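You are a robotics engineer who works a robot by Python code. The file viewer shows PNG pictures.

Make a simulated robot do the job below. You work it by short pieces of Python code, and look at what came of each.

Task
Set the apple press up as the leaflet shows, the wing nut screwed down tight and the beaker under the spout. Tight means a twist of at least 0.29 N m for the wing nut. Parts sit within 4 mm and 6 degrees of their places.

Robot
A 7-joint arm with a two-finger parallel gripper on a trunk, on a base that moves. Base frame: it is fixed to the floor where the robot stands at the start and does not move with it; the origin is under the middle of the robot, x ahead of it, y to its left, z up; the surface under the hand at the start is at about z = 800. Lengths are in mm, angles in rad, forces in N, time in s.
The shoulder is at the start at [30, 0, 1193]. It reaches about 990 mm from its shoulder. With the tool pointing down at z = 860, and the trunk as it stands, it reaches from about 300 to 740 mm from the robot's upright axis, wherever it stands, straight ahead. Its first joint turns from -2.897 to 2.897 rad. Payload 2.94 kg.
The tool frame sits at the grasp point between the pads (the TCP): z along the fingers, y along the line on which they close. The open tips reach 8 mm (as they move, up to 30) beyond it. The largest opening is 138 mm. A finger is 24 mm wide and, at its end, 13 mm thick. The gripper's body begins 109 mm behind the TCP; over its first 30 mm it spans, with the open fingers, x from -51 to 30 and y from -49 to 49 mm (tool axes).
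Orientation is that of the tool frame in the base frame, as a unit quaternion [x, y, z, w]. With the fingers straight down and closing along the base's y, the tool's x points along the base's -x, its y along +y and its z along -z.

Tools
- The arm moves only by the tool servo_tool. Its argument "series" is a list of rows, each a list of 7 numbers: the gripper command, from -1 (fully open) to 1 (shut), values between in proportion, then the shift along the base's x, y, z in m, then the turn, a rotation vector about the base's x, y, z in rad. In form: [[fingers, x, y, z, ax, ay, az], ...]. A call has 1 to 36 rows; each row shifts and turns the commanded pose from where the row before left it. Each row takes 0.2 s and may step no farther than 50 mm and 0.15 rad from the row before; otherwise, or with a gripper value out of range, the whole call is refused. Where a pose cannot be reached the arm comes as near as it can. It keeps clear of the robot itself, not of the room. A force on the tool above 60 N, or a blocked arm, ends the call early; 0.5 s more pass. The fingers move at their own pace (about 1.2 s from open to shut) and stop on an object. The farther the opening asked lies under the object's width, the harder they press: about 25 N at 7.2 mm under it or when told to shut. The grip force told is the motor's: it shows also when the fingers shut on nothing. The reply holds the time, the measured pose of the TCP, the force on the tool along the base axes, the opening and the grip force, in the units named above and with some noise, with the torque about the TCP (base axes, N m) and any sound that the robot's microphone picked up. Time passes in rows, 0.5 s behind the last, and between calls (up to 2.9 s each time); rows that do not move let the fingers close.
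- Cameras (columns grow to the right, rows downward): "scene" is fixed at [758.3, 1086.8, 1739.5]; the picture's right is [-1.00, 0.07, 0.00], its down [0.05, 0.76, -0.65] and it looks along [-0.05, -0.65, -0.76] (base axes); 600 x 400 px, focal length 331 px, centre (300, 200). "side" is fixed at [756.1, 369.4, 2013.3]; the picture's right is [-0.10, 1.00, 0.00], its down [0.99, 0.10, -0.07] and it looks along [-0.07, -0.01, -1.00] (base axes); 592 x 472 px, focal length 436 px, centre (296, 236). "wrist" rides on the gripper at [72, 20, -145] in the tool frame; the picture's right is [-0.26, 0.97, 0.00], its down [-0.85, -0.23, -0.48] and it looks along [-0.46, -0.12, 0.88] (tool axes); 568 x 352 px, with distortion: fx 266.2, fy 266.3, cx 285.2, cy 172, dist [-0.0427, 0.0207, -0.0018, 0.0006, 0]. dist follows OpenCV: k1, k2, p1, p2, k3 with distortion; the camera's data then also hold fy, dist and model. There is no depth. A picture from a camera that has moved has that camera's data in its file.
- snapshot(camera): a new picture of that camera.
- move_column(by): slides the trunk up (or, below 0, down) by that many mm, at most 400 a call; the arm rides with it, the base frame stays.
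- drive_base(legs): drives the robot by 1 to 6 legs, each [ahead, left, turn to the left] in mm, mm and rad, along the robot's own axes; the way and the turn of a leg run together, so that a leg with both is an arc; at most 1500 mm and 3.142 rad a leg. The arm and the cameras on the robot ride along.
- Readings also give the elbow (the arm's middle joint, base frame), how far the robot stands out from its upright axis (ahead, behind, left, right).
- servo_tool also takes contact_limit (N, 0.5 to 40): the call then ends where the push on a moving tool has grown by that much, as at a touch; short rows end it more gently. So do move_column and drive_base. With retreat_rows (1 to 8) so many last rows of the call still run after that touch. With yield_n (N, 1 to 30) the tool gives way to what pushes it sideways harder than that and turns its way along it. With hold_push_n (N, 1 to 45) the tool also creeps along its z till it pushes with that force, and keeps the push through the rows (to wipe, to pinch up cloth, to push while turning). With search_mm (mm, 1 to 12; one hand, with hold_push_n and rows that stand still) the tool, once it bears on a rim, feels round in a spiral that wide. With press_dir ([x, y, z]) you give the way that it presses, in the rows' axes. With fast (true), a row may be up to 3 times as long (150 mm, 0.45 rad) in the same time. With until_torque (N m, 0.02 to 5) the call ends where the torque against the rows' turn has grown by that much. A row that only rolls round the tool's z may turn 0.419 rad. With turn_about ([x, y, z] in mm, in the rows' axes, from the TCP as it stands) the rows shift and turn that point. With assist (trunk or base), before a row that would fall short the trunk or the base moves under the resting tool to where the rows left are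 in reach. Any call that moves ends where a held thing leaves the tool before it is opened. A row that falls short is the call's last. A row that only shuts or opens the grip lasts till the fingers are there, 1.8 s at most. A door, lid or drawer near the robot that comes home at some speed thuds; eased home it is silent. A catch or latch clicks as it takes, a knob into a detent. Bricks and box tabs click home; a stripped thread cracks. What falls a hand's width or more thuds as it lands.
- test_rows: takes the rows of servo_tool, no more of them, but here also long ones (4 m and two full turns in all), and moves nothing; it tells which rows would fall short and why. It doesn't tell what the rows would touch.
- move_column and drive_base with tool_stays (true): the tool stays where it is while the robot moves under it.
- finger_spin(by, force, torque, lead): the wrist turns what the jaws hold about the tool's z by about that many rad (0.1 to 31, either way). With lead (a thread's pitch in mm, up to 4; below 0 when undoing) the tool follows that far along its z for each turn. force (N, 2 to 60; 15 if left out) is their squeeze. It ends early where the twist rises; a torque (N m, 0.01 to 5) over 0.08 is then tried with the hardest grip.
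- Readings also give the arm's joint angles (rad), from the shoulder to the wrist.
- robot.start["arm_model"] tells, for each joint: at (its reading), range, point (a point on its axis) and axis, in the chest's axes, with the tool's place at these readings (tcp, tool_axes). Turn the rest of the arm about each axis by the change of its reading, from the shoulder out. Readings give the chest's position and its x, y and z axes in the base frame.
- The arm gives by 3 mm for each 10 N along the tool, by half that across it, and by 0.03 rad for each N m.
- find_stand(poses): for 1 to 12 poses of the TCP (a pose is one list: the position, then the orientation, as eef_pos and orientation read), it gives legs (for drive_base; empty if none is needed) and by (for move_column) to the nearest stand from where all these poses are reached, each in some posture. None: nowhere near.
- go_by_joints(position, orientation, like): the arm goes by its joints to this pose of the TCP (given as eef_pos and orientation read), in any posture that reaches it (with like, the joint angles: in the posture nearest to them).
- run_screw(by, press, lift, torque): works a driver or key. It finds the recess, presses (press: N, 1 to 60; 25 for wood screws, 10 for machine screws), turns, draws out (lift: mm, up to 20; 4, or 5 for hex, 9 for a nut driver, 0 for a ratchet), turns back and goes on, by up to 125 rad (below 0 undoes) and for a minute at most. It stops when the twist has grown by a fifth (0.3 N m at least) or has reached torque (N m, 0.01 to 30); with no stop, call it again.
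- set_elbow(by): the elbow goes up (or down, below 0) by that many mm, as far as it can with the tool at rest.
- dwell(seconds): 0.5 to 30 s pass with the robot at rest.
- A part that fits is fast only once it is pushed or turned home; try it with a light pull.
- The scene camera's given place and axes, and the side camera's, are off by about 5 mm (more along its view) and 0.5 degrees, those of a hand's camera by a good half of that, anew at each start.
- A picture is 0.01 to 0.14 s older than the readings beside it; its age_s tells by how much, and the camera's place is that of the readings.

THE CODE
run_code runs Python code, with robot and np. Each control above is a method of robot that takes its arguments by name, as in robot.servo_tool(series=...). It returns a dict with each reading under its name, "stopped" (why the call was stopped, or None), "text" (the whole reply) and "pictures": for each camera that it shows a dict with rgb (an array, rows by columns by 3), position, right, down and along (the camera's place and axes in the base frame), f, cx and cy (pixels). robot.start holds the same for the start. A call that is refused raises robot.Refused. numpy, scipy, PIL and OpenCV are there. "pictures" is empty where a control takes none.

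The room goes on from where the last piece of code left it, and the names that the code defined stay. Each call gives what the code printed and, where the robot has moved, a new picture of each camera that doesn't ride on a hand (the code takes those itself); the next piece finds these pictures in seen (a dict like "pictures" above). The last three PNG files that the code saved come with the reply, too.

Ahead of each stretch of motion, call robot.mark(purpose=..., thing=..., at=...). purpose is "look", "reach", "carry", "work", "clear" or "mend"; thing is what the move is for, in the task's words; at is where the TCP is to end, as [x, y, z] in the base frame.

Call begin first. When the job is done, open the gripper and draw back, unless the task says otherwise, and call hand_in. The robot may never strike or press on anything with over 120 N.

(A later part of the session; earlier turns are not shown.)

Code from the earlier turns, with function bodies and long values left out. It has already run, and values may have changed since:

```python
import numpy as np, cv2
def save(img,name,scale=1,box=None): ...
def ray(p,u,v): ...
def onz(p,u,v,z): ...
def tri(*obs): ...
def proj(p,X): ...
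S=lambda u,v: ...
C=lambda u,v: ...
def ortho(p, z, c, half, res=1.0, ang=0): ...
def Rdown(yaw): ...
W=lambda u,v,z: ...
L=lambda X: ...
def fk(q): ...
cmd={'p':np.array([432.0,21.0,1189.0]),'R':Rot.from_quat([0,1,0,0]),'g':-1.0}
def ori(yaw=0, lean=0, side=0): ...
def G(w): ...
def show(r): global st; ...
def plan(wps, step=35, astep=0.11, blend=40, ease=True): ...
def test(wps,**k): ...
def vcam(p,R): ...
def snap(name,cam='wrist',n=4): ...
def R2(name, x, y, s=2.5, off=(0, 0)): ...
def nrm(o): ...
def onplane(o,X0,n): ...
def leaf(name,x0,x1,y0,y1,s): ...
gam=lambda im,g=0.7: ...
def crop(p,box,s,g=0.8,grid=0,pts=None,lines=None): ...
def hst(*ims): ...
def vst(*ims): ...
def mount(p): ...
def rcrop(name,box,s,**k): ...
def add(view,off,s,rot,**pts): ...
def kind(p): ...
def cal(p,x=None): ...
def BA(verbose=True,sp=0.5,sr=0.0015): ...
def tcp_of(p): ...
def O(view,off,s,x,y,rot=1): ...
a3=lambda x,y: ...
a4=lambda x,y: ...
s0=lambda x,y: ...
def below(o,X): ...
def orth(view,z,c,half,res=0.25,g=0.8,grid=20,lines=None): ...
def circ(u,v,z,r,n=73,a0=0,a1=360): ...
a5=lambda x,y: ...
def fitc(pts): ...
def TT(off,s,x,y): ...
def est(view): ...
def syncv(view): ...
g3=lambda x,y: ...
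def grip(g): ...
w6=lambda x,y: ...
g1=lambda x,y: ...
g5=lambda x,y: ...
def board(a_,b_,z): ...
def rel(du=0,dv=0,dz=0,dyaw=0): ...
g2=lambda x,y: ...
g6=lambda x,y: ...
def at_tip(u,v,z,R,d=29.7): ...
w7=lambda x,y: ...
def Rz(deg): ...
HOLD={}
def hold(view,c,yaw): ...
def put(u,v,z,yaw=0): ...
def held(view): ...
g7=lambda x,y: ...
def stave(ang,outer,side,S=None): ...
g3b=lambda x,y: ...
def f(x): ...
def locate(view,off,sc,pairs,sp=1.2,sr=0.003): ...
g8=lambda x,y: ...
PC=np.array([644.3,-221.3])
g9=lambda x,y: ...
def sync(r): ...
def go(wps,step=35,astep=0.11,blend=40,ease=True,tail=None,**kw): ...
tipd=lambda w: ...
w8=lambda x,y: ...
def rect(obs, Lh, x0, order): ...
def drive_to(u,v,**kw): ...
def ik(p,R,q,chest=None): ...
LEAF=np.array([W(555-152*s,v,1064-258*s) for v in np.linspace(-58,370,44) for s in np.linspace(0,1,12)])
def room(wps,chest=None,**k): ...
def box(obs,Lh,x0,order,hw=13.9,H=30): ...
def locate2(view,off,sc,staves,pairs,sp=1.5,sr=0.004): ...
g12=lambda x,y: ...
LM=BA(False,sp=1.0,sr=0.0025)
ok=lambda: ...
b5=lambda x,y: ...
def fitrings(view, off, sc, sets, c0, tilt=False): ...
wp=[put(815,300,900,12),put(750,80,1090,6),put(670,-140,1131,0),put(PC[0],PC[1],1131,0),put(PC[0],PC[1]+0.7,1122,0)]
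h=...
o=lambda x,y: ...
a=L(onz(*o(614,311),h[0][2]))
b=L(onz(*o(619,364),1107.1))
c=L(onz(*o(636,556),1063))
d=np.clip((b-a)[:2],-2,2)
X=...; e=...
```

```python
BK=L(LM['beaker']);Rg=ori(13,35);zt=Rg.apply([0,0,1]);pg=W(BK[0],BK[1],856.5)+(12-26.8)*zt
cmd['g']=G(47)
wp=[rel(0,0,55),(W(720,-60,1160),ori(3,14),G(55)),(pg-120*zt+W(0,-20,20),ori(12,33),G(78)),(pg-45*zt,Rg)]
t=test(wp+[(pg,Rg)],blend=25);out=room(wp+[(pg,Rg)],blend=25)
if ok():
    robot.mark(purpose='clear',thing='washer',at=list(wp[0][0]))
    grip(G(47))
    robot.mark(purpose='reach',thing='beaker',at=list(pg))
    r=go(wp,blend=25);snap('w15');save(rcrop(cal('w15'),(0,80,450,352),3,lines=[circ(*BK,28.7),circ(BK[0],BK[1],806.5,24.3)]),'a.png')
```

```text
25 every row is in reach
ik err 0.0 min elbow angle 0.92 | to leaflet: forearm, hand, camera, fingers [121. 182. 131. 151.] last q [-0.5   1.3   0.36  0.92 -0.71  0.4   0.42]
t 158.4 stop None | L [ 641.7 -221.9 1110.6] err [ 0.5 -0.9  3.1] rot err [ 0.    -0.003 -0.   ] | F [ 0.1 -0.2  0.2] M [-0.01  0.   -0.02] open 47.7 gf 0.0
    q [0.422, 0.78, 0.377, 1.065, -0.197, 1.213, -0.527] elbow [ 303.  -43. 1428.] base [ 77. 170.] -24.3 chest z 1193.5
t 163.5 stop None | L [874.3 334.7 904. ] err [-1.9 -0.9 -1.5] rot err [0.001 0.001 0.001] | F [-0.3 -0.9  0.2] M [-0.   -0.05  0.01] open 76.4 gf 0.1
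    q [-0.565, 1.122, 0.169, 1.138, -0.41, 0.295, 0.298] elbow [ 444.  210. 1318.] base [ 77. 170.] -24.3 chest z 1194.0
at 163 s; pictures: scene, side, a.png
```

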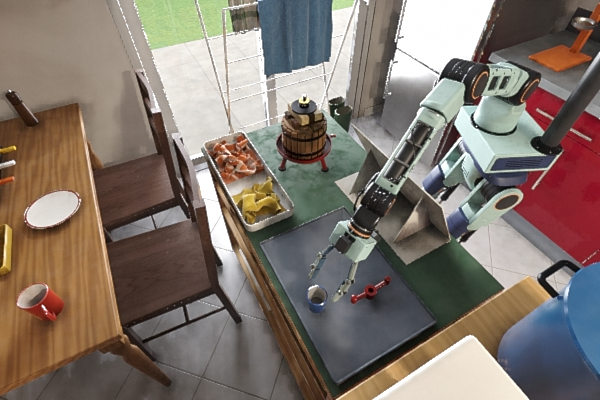

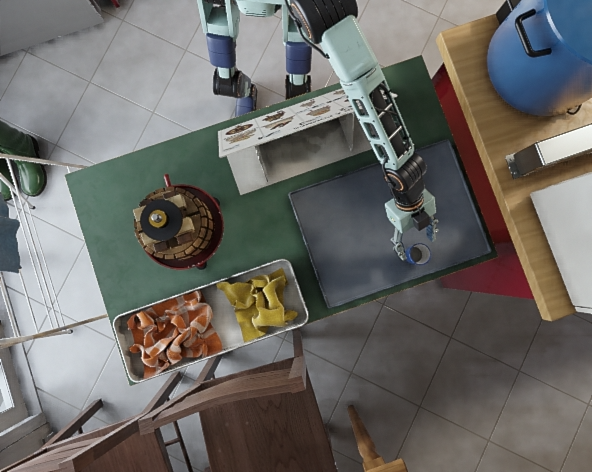

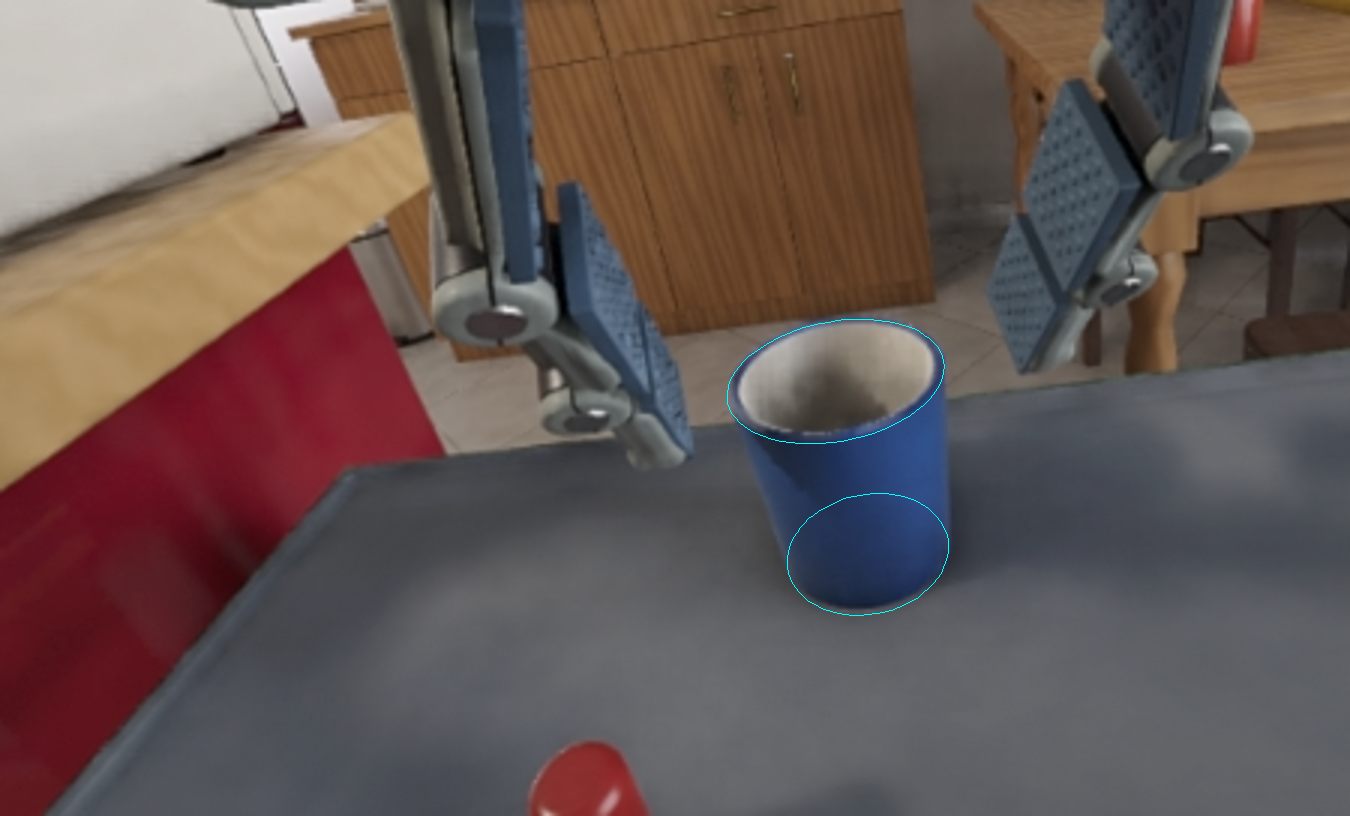

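```python
r=go([(pg+W(2,1,1),)],step=14,contact_limit=4)
if not r['stopped']:
    r=grip(G(46));snap('g30');save(rcrop(cal('g30'),(190,100,390,300),5,lines=[circ(*BK,28.7),circ(BK[0],BK[1],806.5,24.3)]),'a.png')
```

```text
t 165.6 stop None | L [901.6 341.6 868.9] err [-1.8 -0.8 -0.7] rot err [0.002 0.001 0.004] | F [-0.7  0.4 -0.1] M [0.   0.   0.05] open 76.4 gf 0.1
    q [-0.567, 1.285, 0.201, 0.911, -0.407, 0.363, 0.253] elbow [ 460.  210. 1264.] base [ 77. 170.] -24.3 chest z 1193.9
t 166.4 stop None | L [901.5 341.5 869.1] err [-1.9 -0.9 -0.5] rot err [0.002 0.001 0.004] | F [-0.3 -0.3  0.6] M [0.03 0.01 0.  ] open 56.3 gf 25.1
    q [-0.567, 1.285, 0.201, 0.911, -0.407, 0.361, 0.253] elbow [ 460.  210. 1264.] base [ 77. 170.] -24.3 chest z 1193.9
at 166 s; pictures: scene, side, a.png
```

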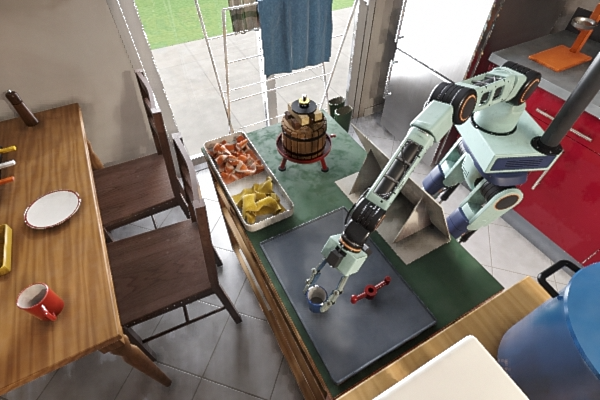

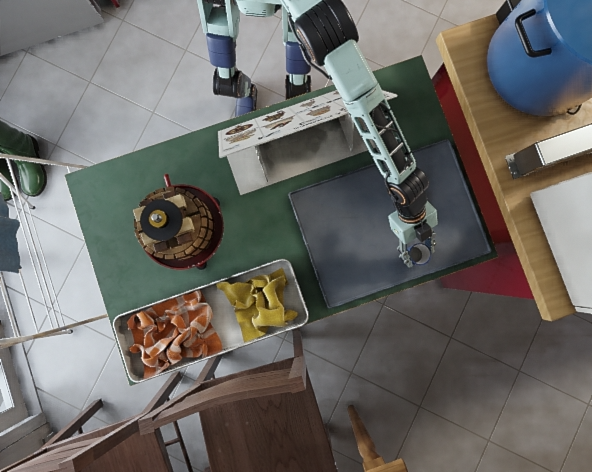

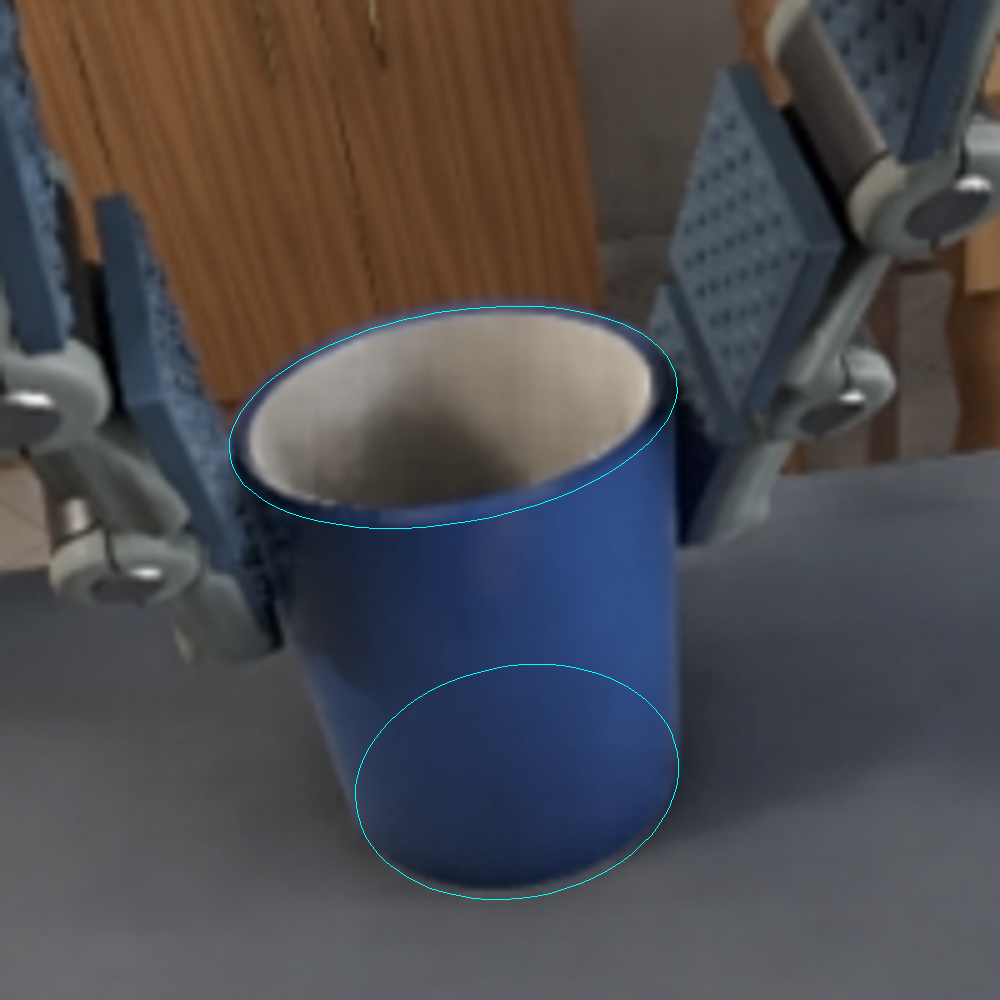

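```python
hold('g30',BK+[0.3,0.2,1.1],13)
robot.mark(purpose='carry',thing='beaker',at=list(put(495.8,-220.8,865)[0]))
wp=[put(895,335,960,13),put(720,100,1165,6),put(520,-150,1175,0),put(445,-221,1060,0),put(448,-221,900,0),put(452,-221,872,0)]
t=test(wp,step=35,blend=55);out=room(wp,step=35,blend=55)
rows,tr=plan(wp,step=35,blend=55)
bs=np.array([L(p+R.apply(HOLD['p'])) for p,R,g in tr])
print('beaker to leaflet',min(np.linalg.norm(LEAF-W(b[0],b[1],b[2]-dz),axis=1).min() for b in bs for dz in (0,32,64)),'to press axis',np.linalg.norm(bs[:,:2]-PC,axis=1).min())
if ok():
    r=go(wp,step=35,blend=55);snap('g31');h=held('g31');print(h)
    save(rcrop(cal('g31'),(90,60,490,330),3.5,lines=[circ(*h[0],28.7),circ(h[0][0],h[0][1],h[0][2]-63,24.3)],pts=[W(496,-220.5,874)]),'a.png')
```

```text
in tool [-7.204  0.104  3.742]
34 every row is in reach
ik err 0.0 min elbow angle 0.94 | to leaflet: forearm, hand, camera, fingers [134. 190. 126.  89.] last q [ 0.9   0.82  0.22  2.05  1.47  0.4  -2.6 ]
beaker to leaflet 55.47621239665635 to press axis 142.95388004438718
t 173.7 stop None | L [ 443.  -221.9  871.6] err [-1.  -0.8  0.7] rot err [-0.001 -0.     0.003] | F [ 0.4 -0.2 -1.3] M [-0.02 -0.    0.  ] open 56.3 gf 25.0
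    q [1.299, 0.977, 0.698, 2.046, 0.349, 0.093, -1.677] elbow [  85. -159. 1375.] base [ 77. 170.] -24.3 chest z 1193.6
(array([ 450.744, -222.037,  871.948]), array([-0.156, -0.092,  0.254]))
at 174 s; pictures: scene, side, a.png
```

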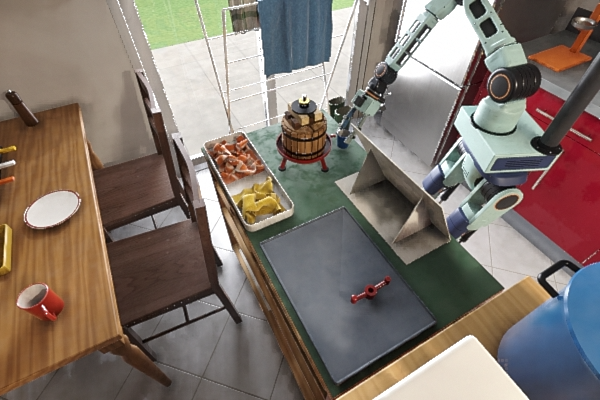

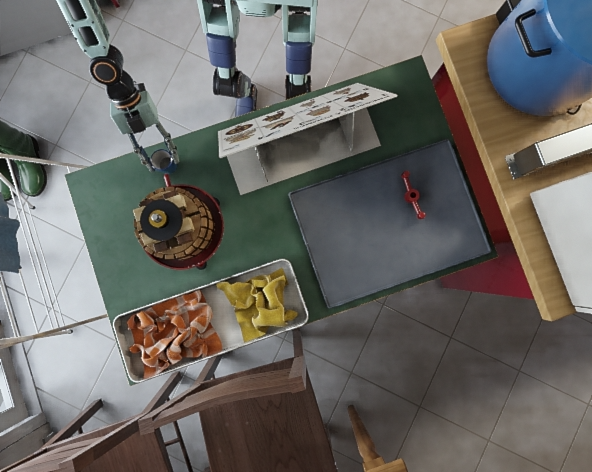

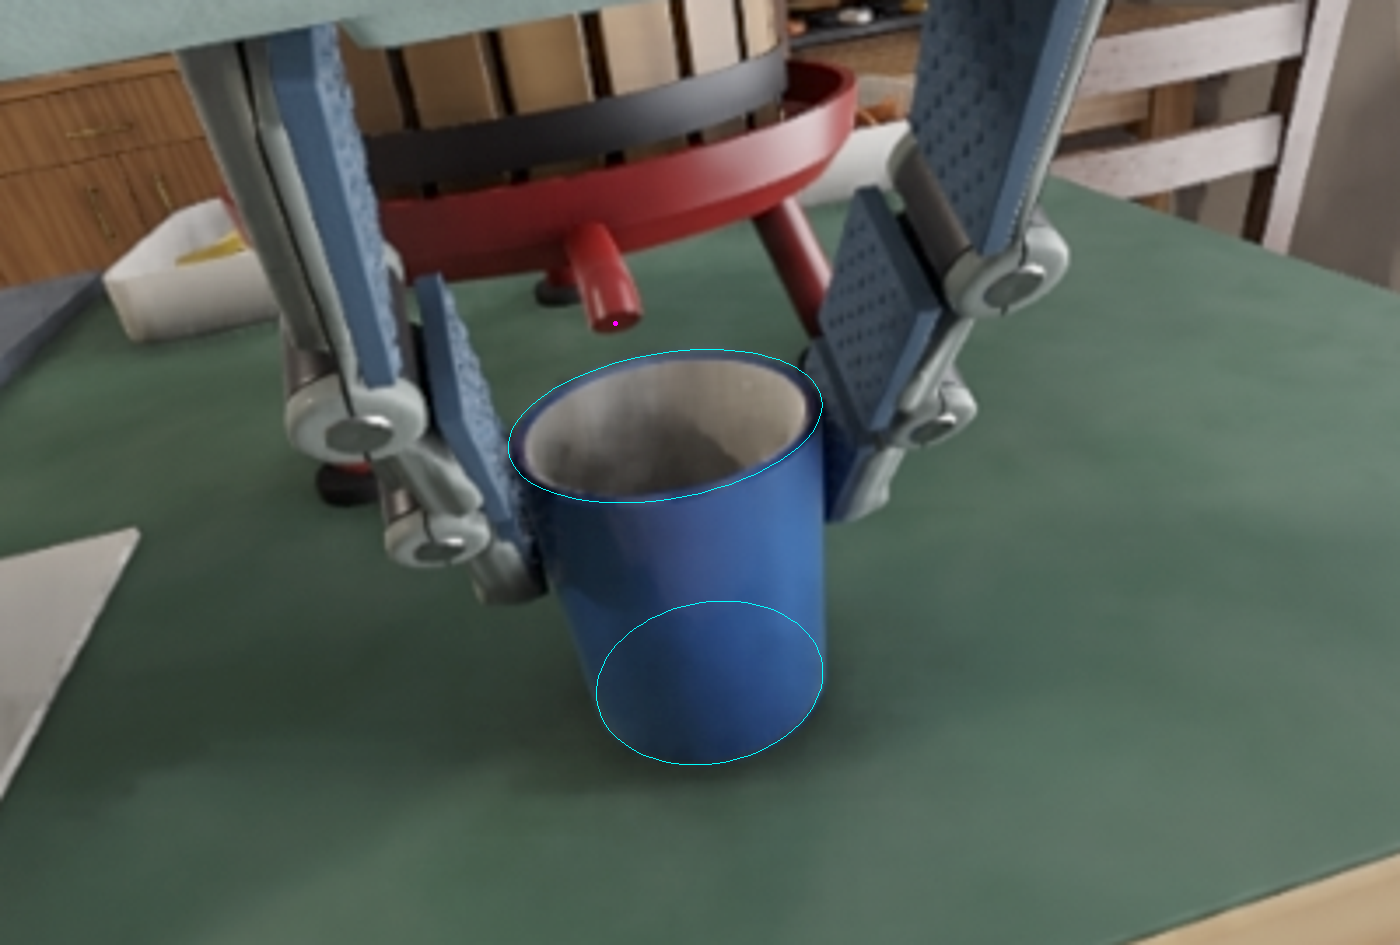

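```python
c=h[0];du,dv=495.7-c[0],-220.7-c[1]
r=go([rel(4,dv,-4.2),rel(du,dv,-4.2)],step=8,blend=2,contact_limit=4)
snap('g32');h=held('g32');print(h)
save(rcrop(cal('g32'),(170,60,410,300),5,lines=[circ(*h[0],28.7),circ(h[0][0],h[0][1],h[0][2]-63,24.3)],pts=[W(496,-220.5,874)]),'a.png')
snap('scene3','scene',6);snap('side3','side',6)
ls=[circ(495.7,-220.7,868,28.7)]
save(hst(crop(cal('scene3'),(315,115,360,160),14,lines=ls,pts=[W(496,-220.5,874)]),crop(cal('side3'),(145,150,190,195),14,lines=ls,pts=[W(496,-220.5,874)])),'b.png')
```

```text
t 176.0 stop None | L [ 487.4 -220.3  867.1] err [-1.5 -0.5  0.4] rot err [-0.    -0.001  0.005] | F [ 0.   0.1 -1.4] M [ 0.    0.03 -0.01] open 56.3 gf 24.4
    q [1.164, 0.995, 0.668, 1.972, 0.374, 0.08, -1.616] elbow [ 125. -164. 1368.] base [ 77. 170.] -24.3 chest z 1193.5
(array([ 496.279, -219.909,  868.598]), array([ 0.012, -0.057,  0.268]))
at 176 s; pictures: scene, side, a.png, b.png
```

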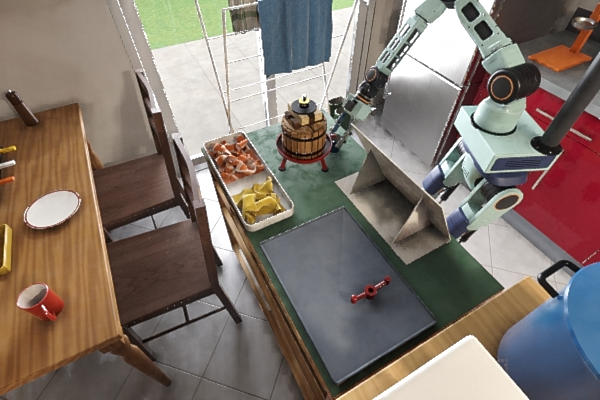

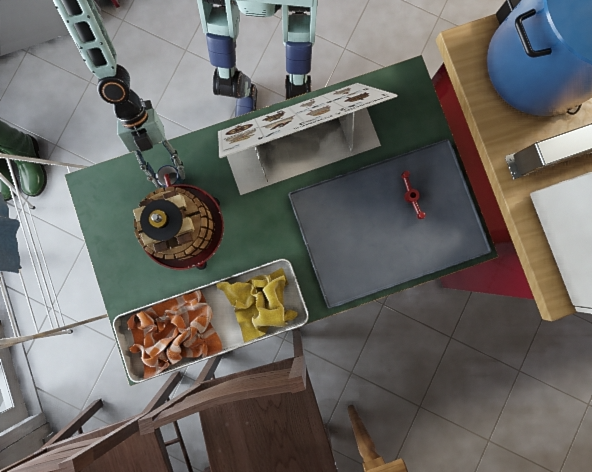

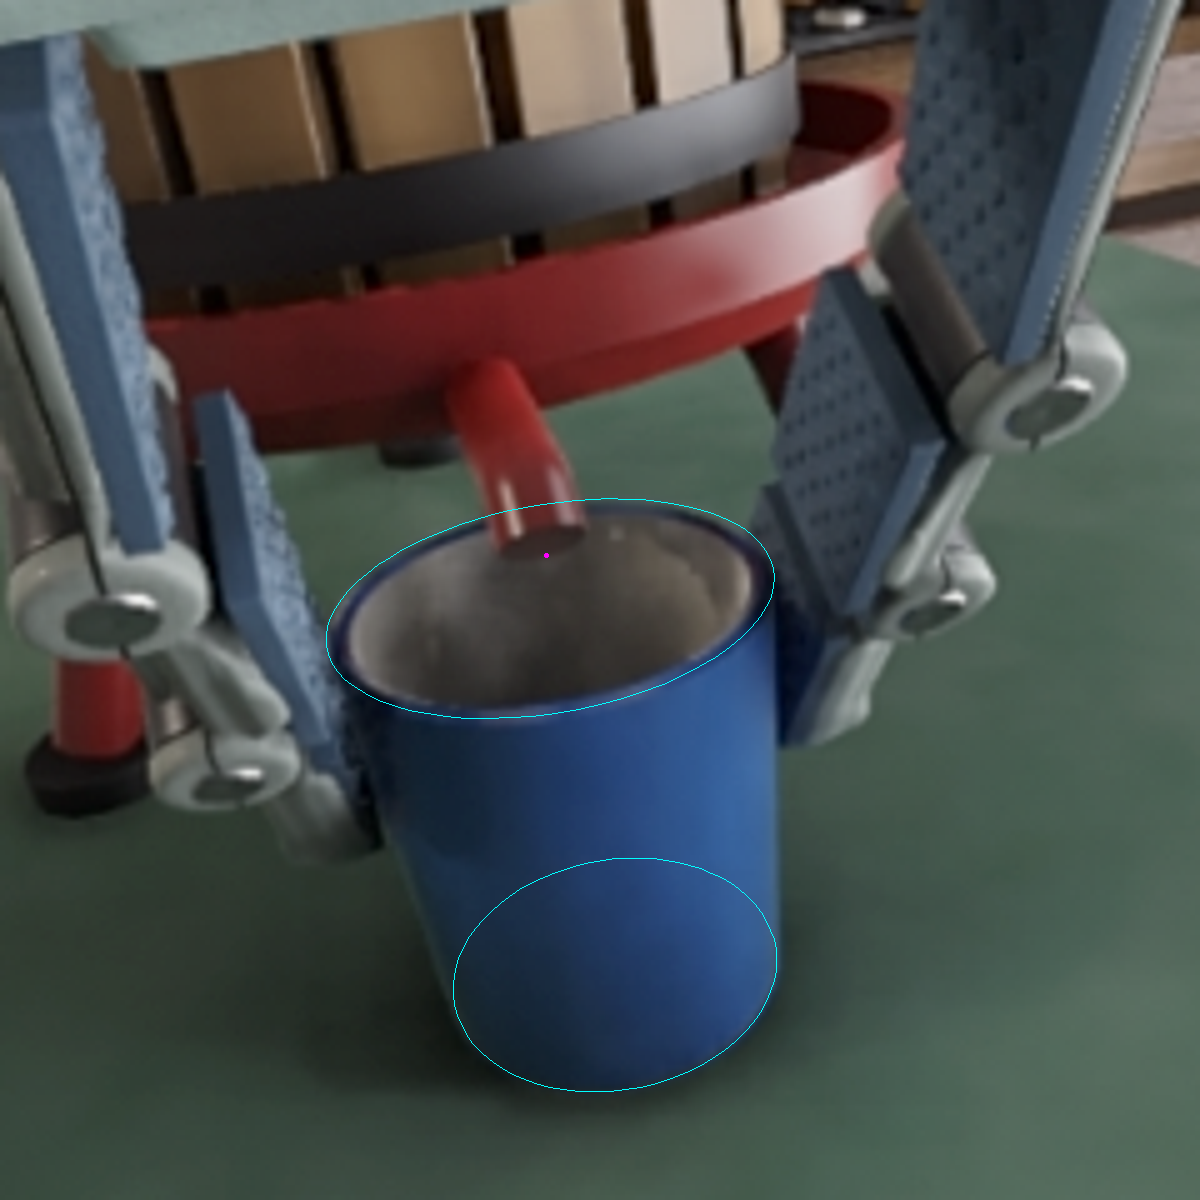

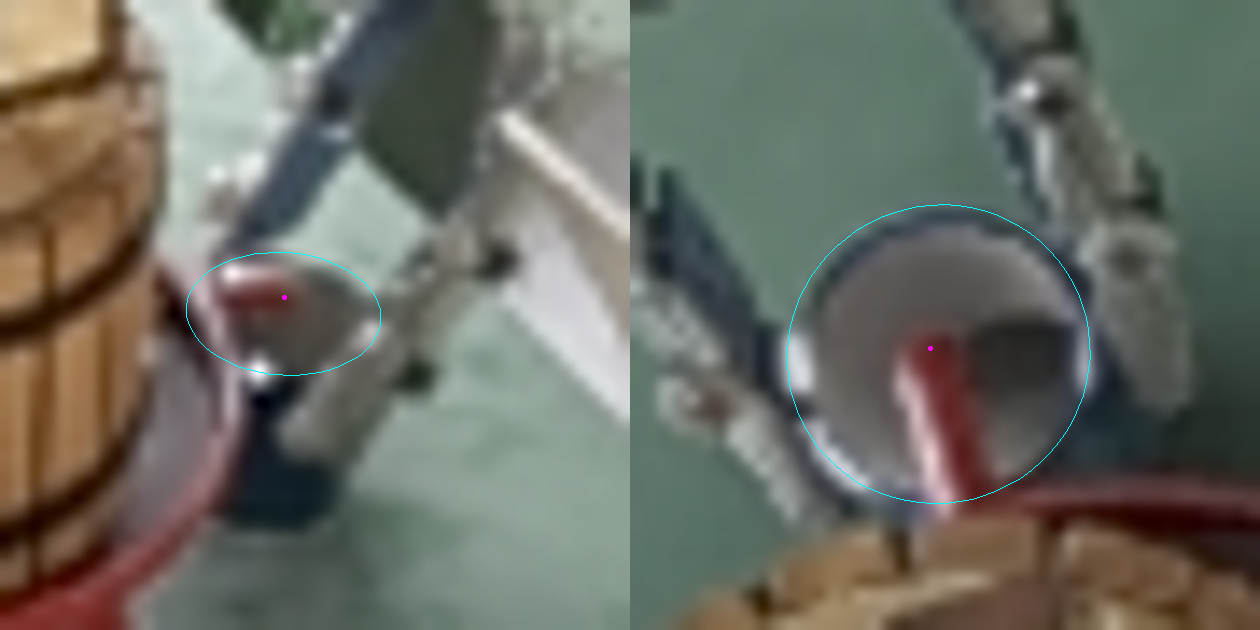

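```python
r=go([rel(-0.9,-0.3,-1.5),rel(-0.9,-0.3,-9)],step=2.5,blend=0.1,contact_limit=3)
snap('g33');print(held('g33'))
if r['stopped']:
    robot.mark(purpose='clear',thing='beaker',at=list(cmd['p']+W(-45,0,70)))
    grip(G(74));snap('g34')
    save(hst(rcrop('g33',(190,100,390,300),3.4),rcrop('g34',(190,100,390,300),3.4)),'a.png')
# nut geometry
NT=L(LM['nut'])
def nutlines(c,yaw):
    e=Rz(yaw).apply([1,0,0]);out=[circ(*c,8),circ(*c,17),circ(c[0],c[1],c[2]-28,17)]
    for s in (1,-1):
        k=np.array(c)+s*60*e;out+=[circ(k[0],k[1],k[2]+16,9),circ(k[0],k[1],k[2]-3,9)]
    return out
ls=nutlines(NT,0.5)
save(vst(hst(rcrop(cal('w14'),(85,185,190,352),4,lines=ls),rcrop(cal('w10'),(410,195,568,352),4.2,lines=ls)),hst(rcrop(cal('w5'),(220,95,340,170),5,lines=ls),rcrop(cal('w11'),(225,305,350,352),5,lines=ls))),'b.png')
```

```text
t 177.6 stop stopped in row 5: the force on the tool changed by as much as was asked; the commanded pose now lies on the row's line, as far along as the tool got | L [ 487.4 -219.7  862.8] err [-0.6  0.4  0. ] rot err [-0.002 -0.     0.005] | F [ 0.4 -0.3 -0.6] M [-0.02 -0.01  0.01] open 56.3 gf 24.8
    q [1.169, 1.012, 0.67, 1.969, 0.367, 0.072, -1.621] elbow [ 122. -167. 1364.] base [ 77. 170.] -24.3 chest z 1193.5
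(array([ 494.829, -220.622,  862.145]), array([-0.09 , -0.138,  0.24 ]))
t 178.2 stop None | L [ 487.4 -219.6  862.7] err [-0.6  0.5 -0.1] rot err [-0.002 -0.     0.005] | F [ 0.2 -1.   0.6] M [0.01 0.   0.  ] open 73.4 gf 0.0
    q [1.169, 1.012, 0.67, 1.969, 0.367, 0.072, -1.621] elbow [ 122. -167. 1364.] base [ 77. 170.] -24.3 chest z 1193.5
at 178 s; pictures: scene, side, a.png, b.png
```

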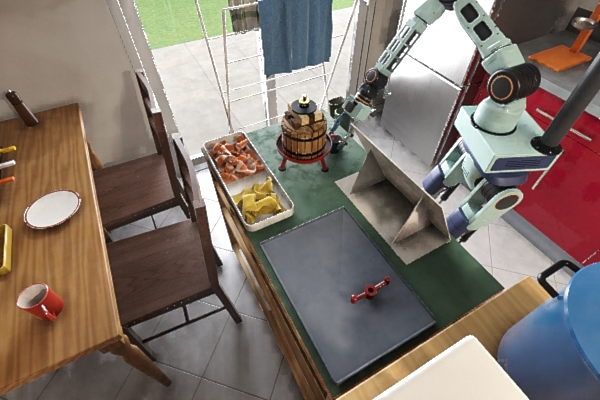

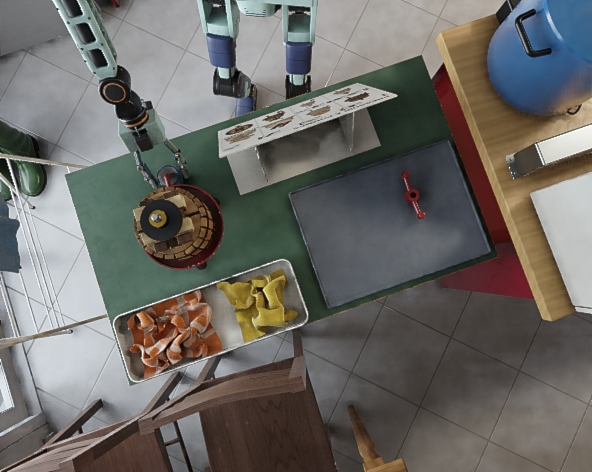

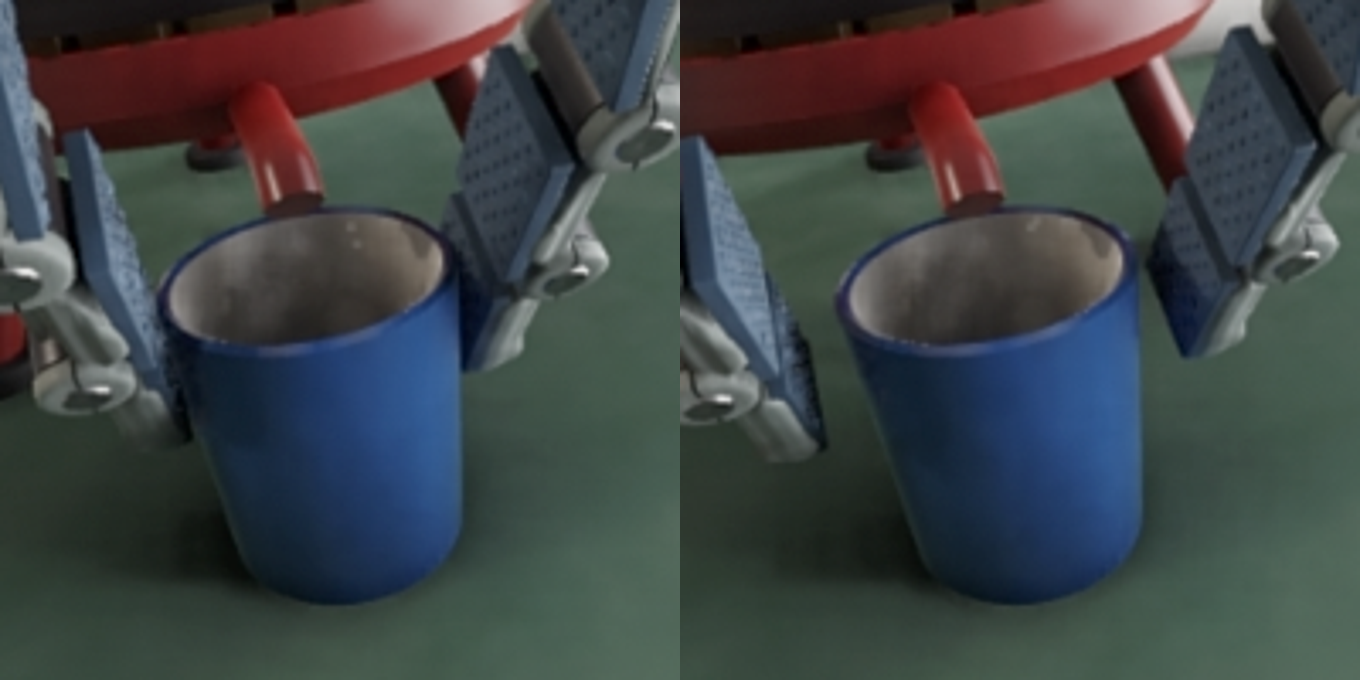

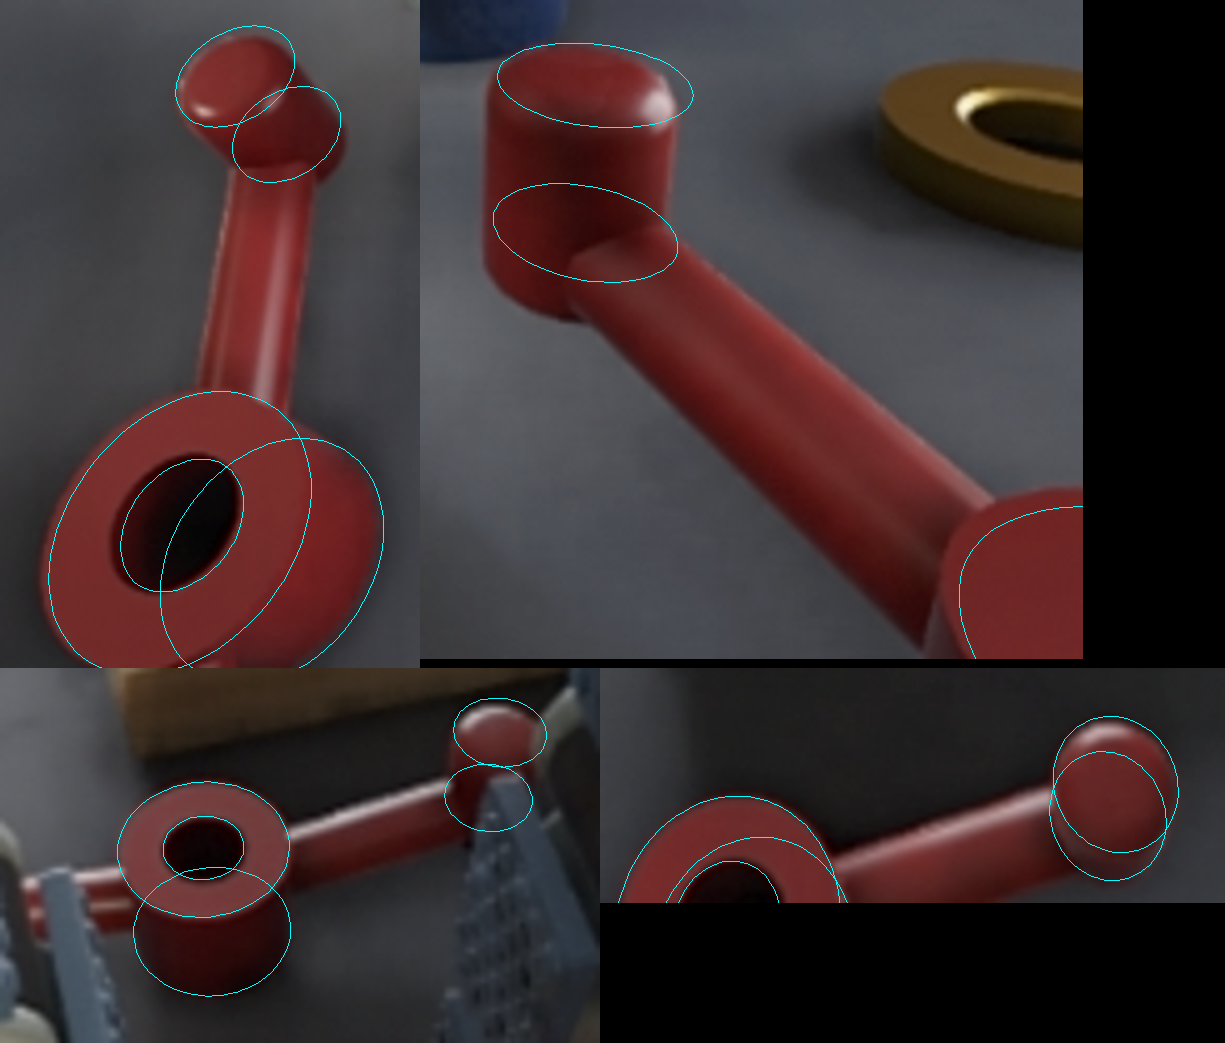

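```python
zt=cmd['R'].apply([0,0,1])
Rg=ori(20.5,0);pg=W(NT[0],NT[1],849.3)
r=go([(cmd['p']-75*zt,)],step=30);snap('w16')
robot.mark(purpose='reach',thing='wing nut',at=list(pg))
wp=[(W(455,-200,1110),ori(0,25),G(70)),(W(560,-40,1175),ori(5,14),G(60)),(W(735,300,1080),ori(17,2),G(48)),(pg+W(0,0,90),Rg),(pg+W(0,0,26),Rg)]
t=test(wp+[(pg,Rg)],blend=50,step=38);out=room(wp+[(pg,Rg)],blend=50,step=38)
if ok():
    r=go(wp,blend=50,step=38);snap('w17');save(rcrop(cal('w17'),(170,110,400,352),4.5,lines=nutlines(NT,0.5)),'a.png')
```

```text
t 179.4 stop None | L [ 444.3 -221.2  922.1] err [-0.7 -0.9 -2.1] rot err [-0.002 -0.     0.005] | F [-0.1  0.2  1.4] M [-0.02  0.02  0.01] open 73.4 gf 0.0
    q [1.314, 0.833, 0.731, 2.08, 0.361, 0.175, -1.604] elbow [  85. -128. 1417.] base [ 77. 170.] -24.3 chest z 1193.5
29 every row is in reach
ik err 0.0 min elbow angle 0.68 | to leaflet: forearm, hand, camera, fingers [119. 188. 127.  69.] last q [-0.55  1.42  0.72  0.68 -0.77  1.21  0.23]
t 185.6 stop None | L [754.8 389.2 874.7] err [-1.1 -0.5 -0.6] rot err [ 0.004 -0.002 -0.003] | F [-1.1 -0.2  0.2] M [ 0.03 -0.   -0.02] open 47.9 gf 0.1
    q [-0.609, 1.326, 0.489, 0.717, -0.513, 1.175, 0.169] elbow [ 455.  236. 1252.] base [ 77. 170.] -24.3 chest z 1193.4
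at 186 s; pictures: scene, side, a.png
```

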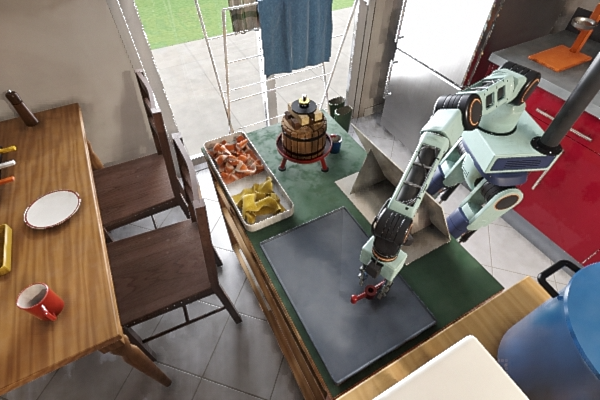

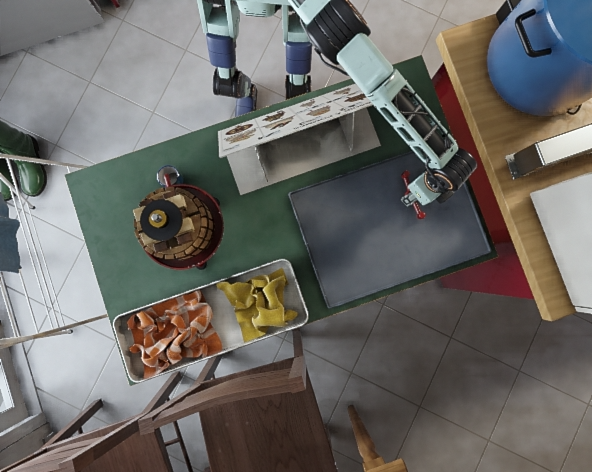

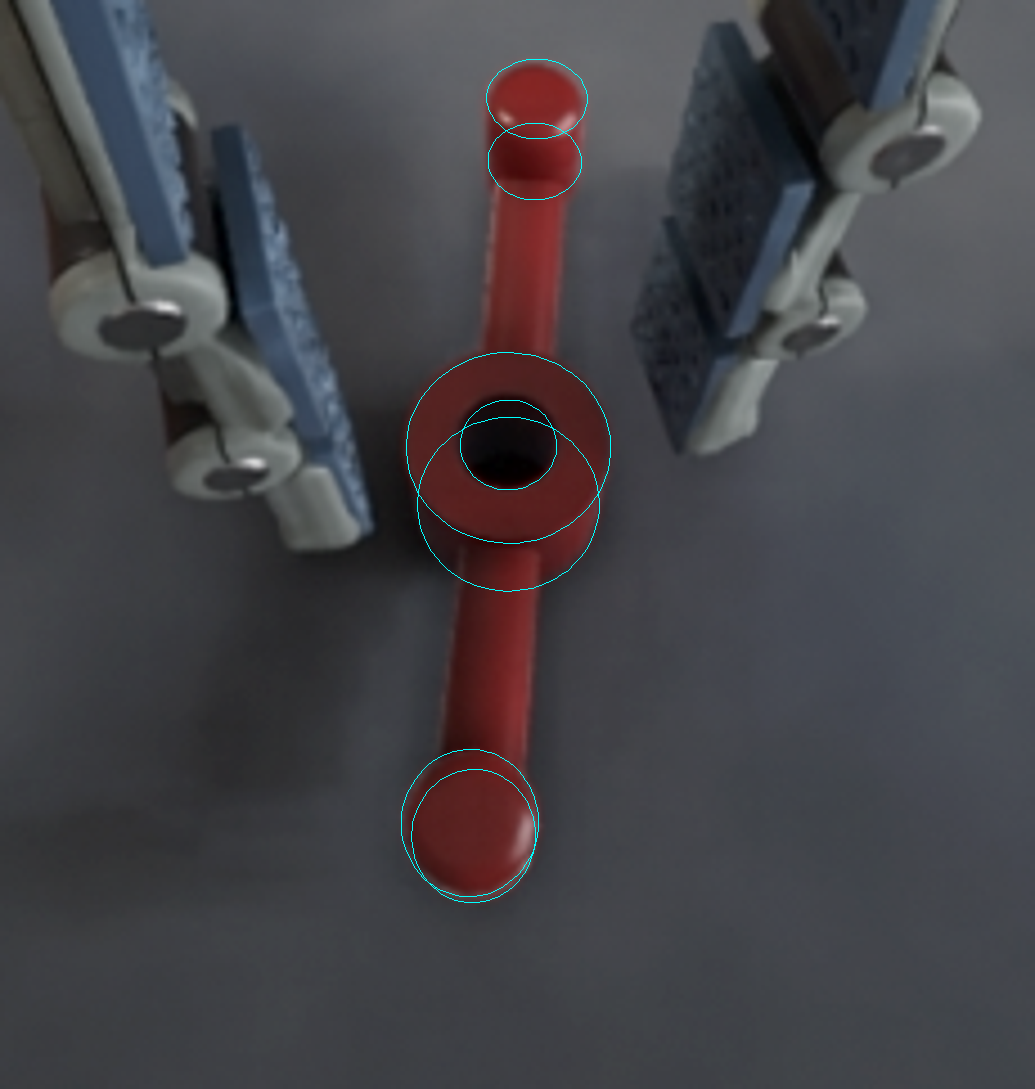

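```python
c=L(onz(*O('w17',(170,110),4.5,507,444),835));p,R=est('w17');print(c,L(p))
d=c[:2]-L(p)[:2]
r=go([rel(d[0],d[1],849-L(p)[2])],step=14,contact_limit=4)
if not r['stopped']:
    r=grip(G(20));snap('g35');save(rcrop('g35',(190,110,390,330),5,g=0.6),'a.png')
```

```text
[755.79  389.962 835.   ] [754.693 389.822 874.688]
t 187.0 stop None | L [755.8 389.2 847.1] err [-1.2 -0.6 -2.5] rot err [ 0.004 -0.002 -0.003] | F [-0.2  0.5 -0.7] M [ 0.    0.   -0.01] open 47.9 gf 0.1
    q [-0.616, 1.379, 0.48, 0.682, -0.515, 1.154, 0.161] elbow [ 458.  240. 1233.] base [ 77. 170.] -24.3 chest z 1193.4
t 187.5 stop None | L [755.6 389.8 848.6] err [-1.4 -0.1 -1. ] rot err [ 0.004 -0.002 -0.003] | F [-0.4  0.6 -0.7] M [-0.05 -0.01  0.  ] open 34.2 gf 24.5
    q [-0.618, 1.379, 0.48, 0.682, -0.515, 1.155, 0.161] elbow [ 458.  240. 1233.] base [ 77. 170.] -24.3 chest z 1193.4
at 188 s; pictures: scene, side, a.png
```

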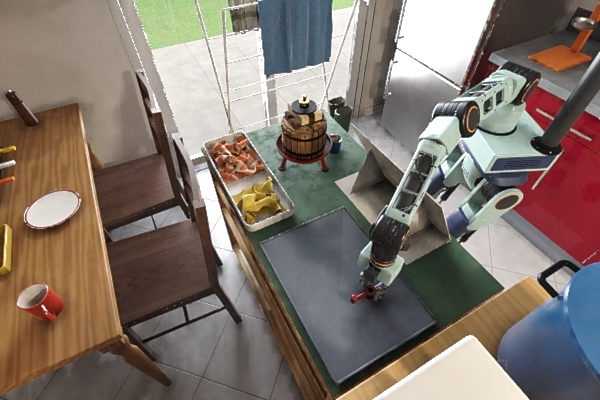

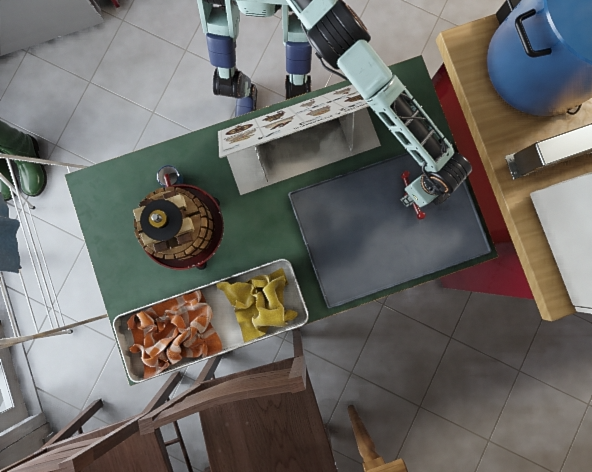

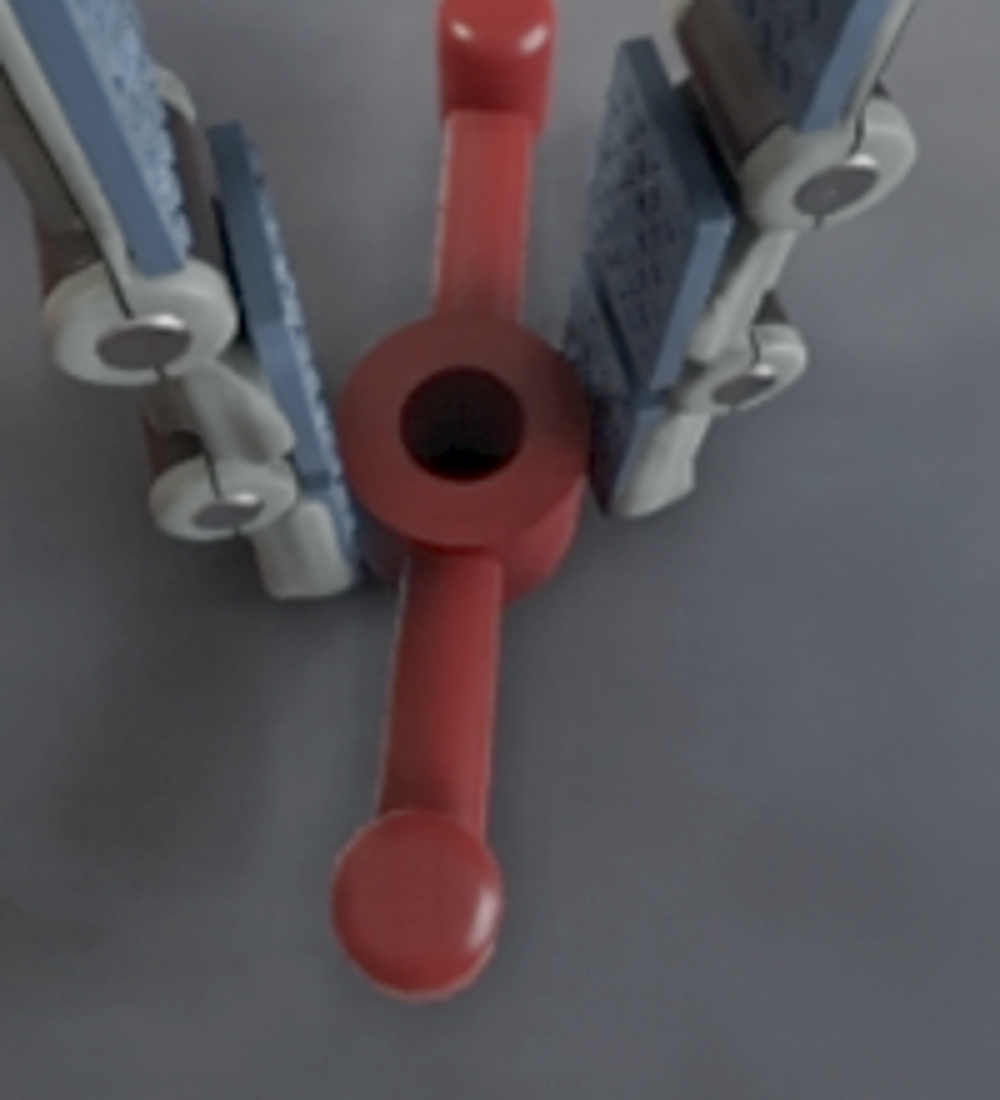

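```python
c=L(onz(*O('g35',(190,110),5,462,423),835));hold('g35',c,0.5)
robot.mark(purpose='carry',thing='wing nut',at=list(W(*PC,1144)))
wp=[(W(750,375,930),ori(25,0)),(W(715,110,1130),ori(75,0)),(W(660,-140,1166),ori(122,0)),(W(*PC,1166),ori(135,0)),(W(*PC,1157),ori(135,0))]
t=test(wp,step=30,blend=45,astep=0.12);out=room(wp,step=30,blend=45,astep=0.12)
if ok():
    r=go(wp,step=30,blend=45,astep=0.12);snap('g36');h=held('g36');print(h);print(r['text'])
    save(rcrop(cal('g36'),(160,100,420,352),5,g=0.6,lines=[circ(*PC,1063,45.3),circ(*PC,1086.3,18)]),'a.png')
```

```text
in tool [-0.46   0.031 13.861]
28 every row is in reach
ik err 0.0 min elbow angle 0.62 | to leaflet: forearm, hand, camera, fingers [134. 188. 121. 113.] last q [ 0.35  0.94  0.49  0.65 -0.39  1.61 -2.84]
t 193.6 stop None | L [ 644.3 -221.8 1154.9] err [ 0.  -0.5 -2.1] rot err [-0.003  0.002 -0.002] | F [-1.2  0.7 -3.2] M [ 0.01  0.   -0.01] open 34.2 gf 24.7
    q [0.457, 1.011, 0.906, 0.663, -0.74, 1.669, -2.73] elbow [ 331.  -75. 1364.] base [ 77. 170.] -24.3 chest z 1194.0
(array([ 643.476, -220.259, 1140.914]), array([ -0.283,   0.217, 115.174]))
time: 193.6
eef_pos: [678.3, 65.4, 1154.9]
orientation: [0.984, -0.179, 0.0, 0.002]
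force: [-1.4, 0.1, -3.2]
moment: [0.01, 0.01, -0.01]
opening: 34.2
gripper_force: 24.7
joint angles: [0.457, 1.011, 0.906, 0.663, -0.74, 1.669, -2.73]
elbow: [332.1, 69.4, 1364.2]
joints allow a turn about the tool's z of: [5.934, -0.349]
trunk travel left (down, up): [-414.0, 39.0]
robot x, y, heading: [-0.2, 186.7, 0.003]
stands out: [757.0, 283.0, 283.0, 283.0]
chest position: [5.5, 184.8, 1194.0]
chest axes: [[1.0, 0.0048, -0.0002], [-0.0048, 1.0, 0.0001], [0.0002, -0.0001, 1.0]]
at 194 s; pictures: scene, side, a.png
```

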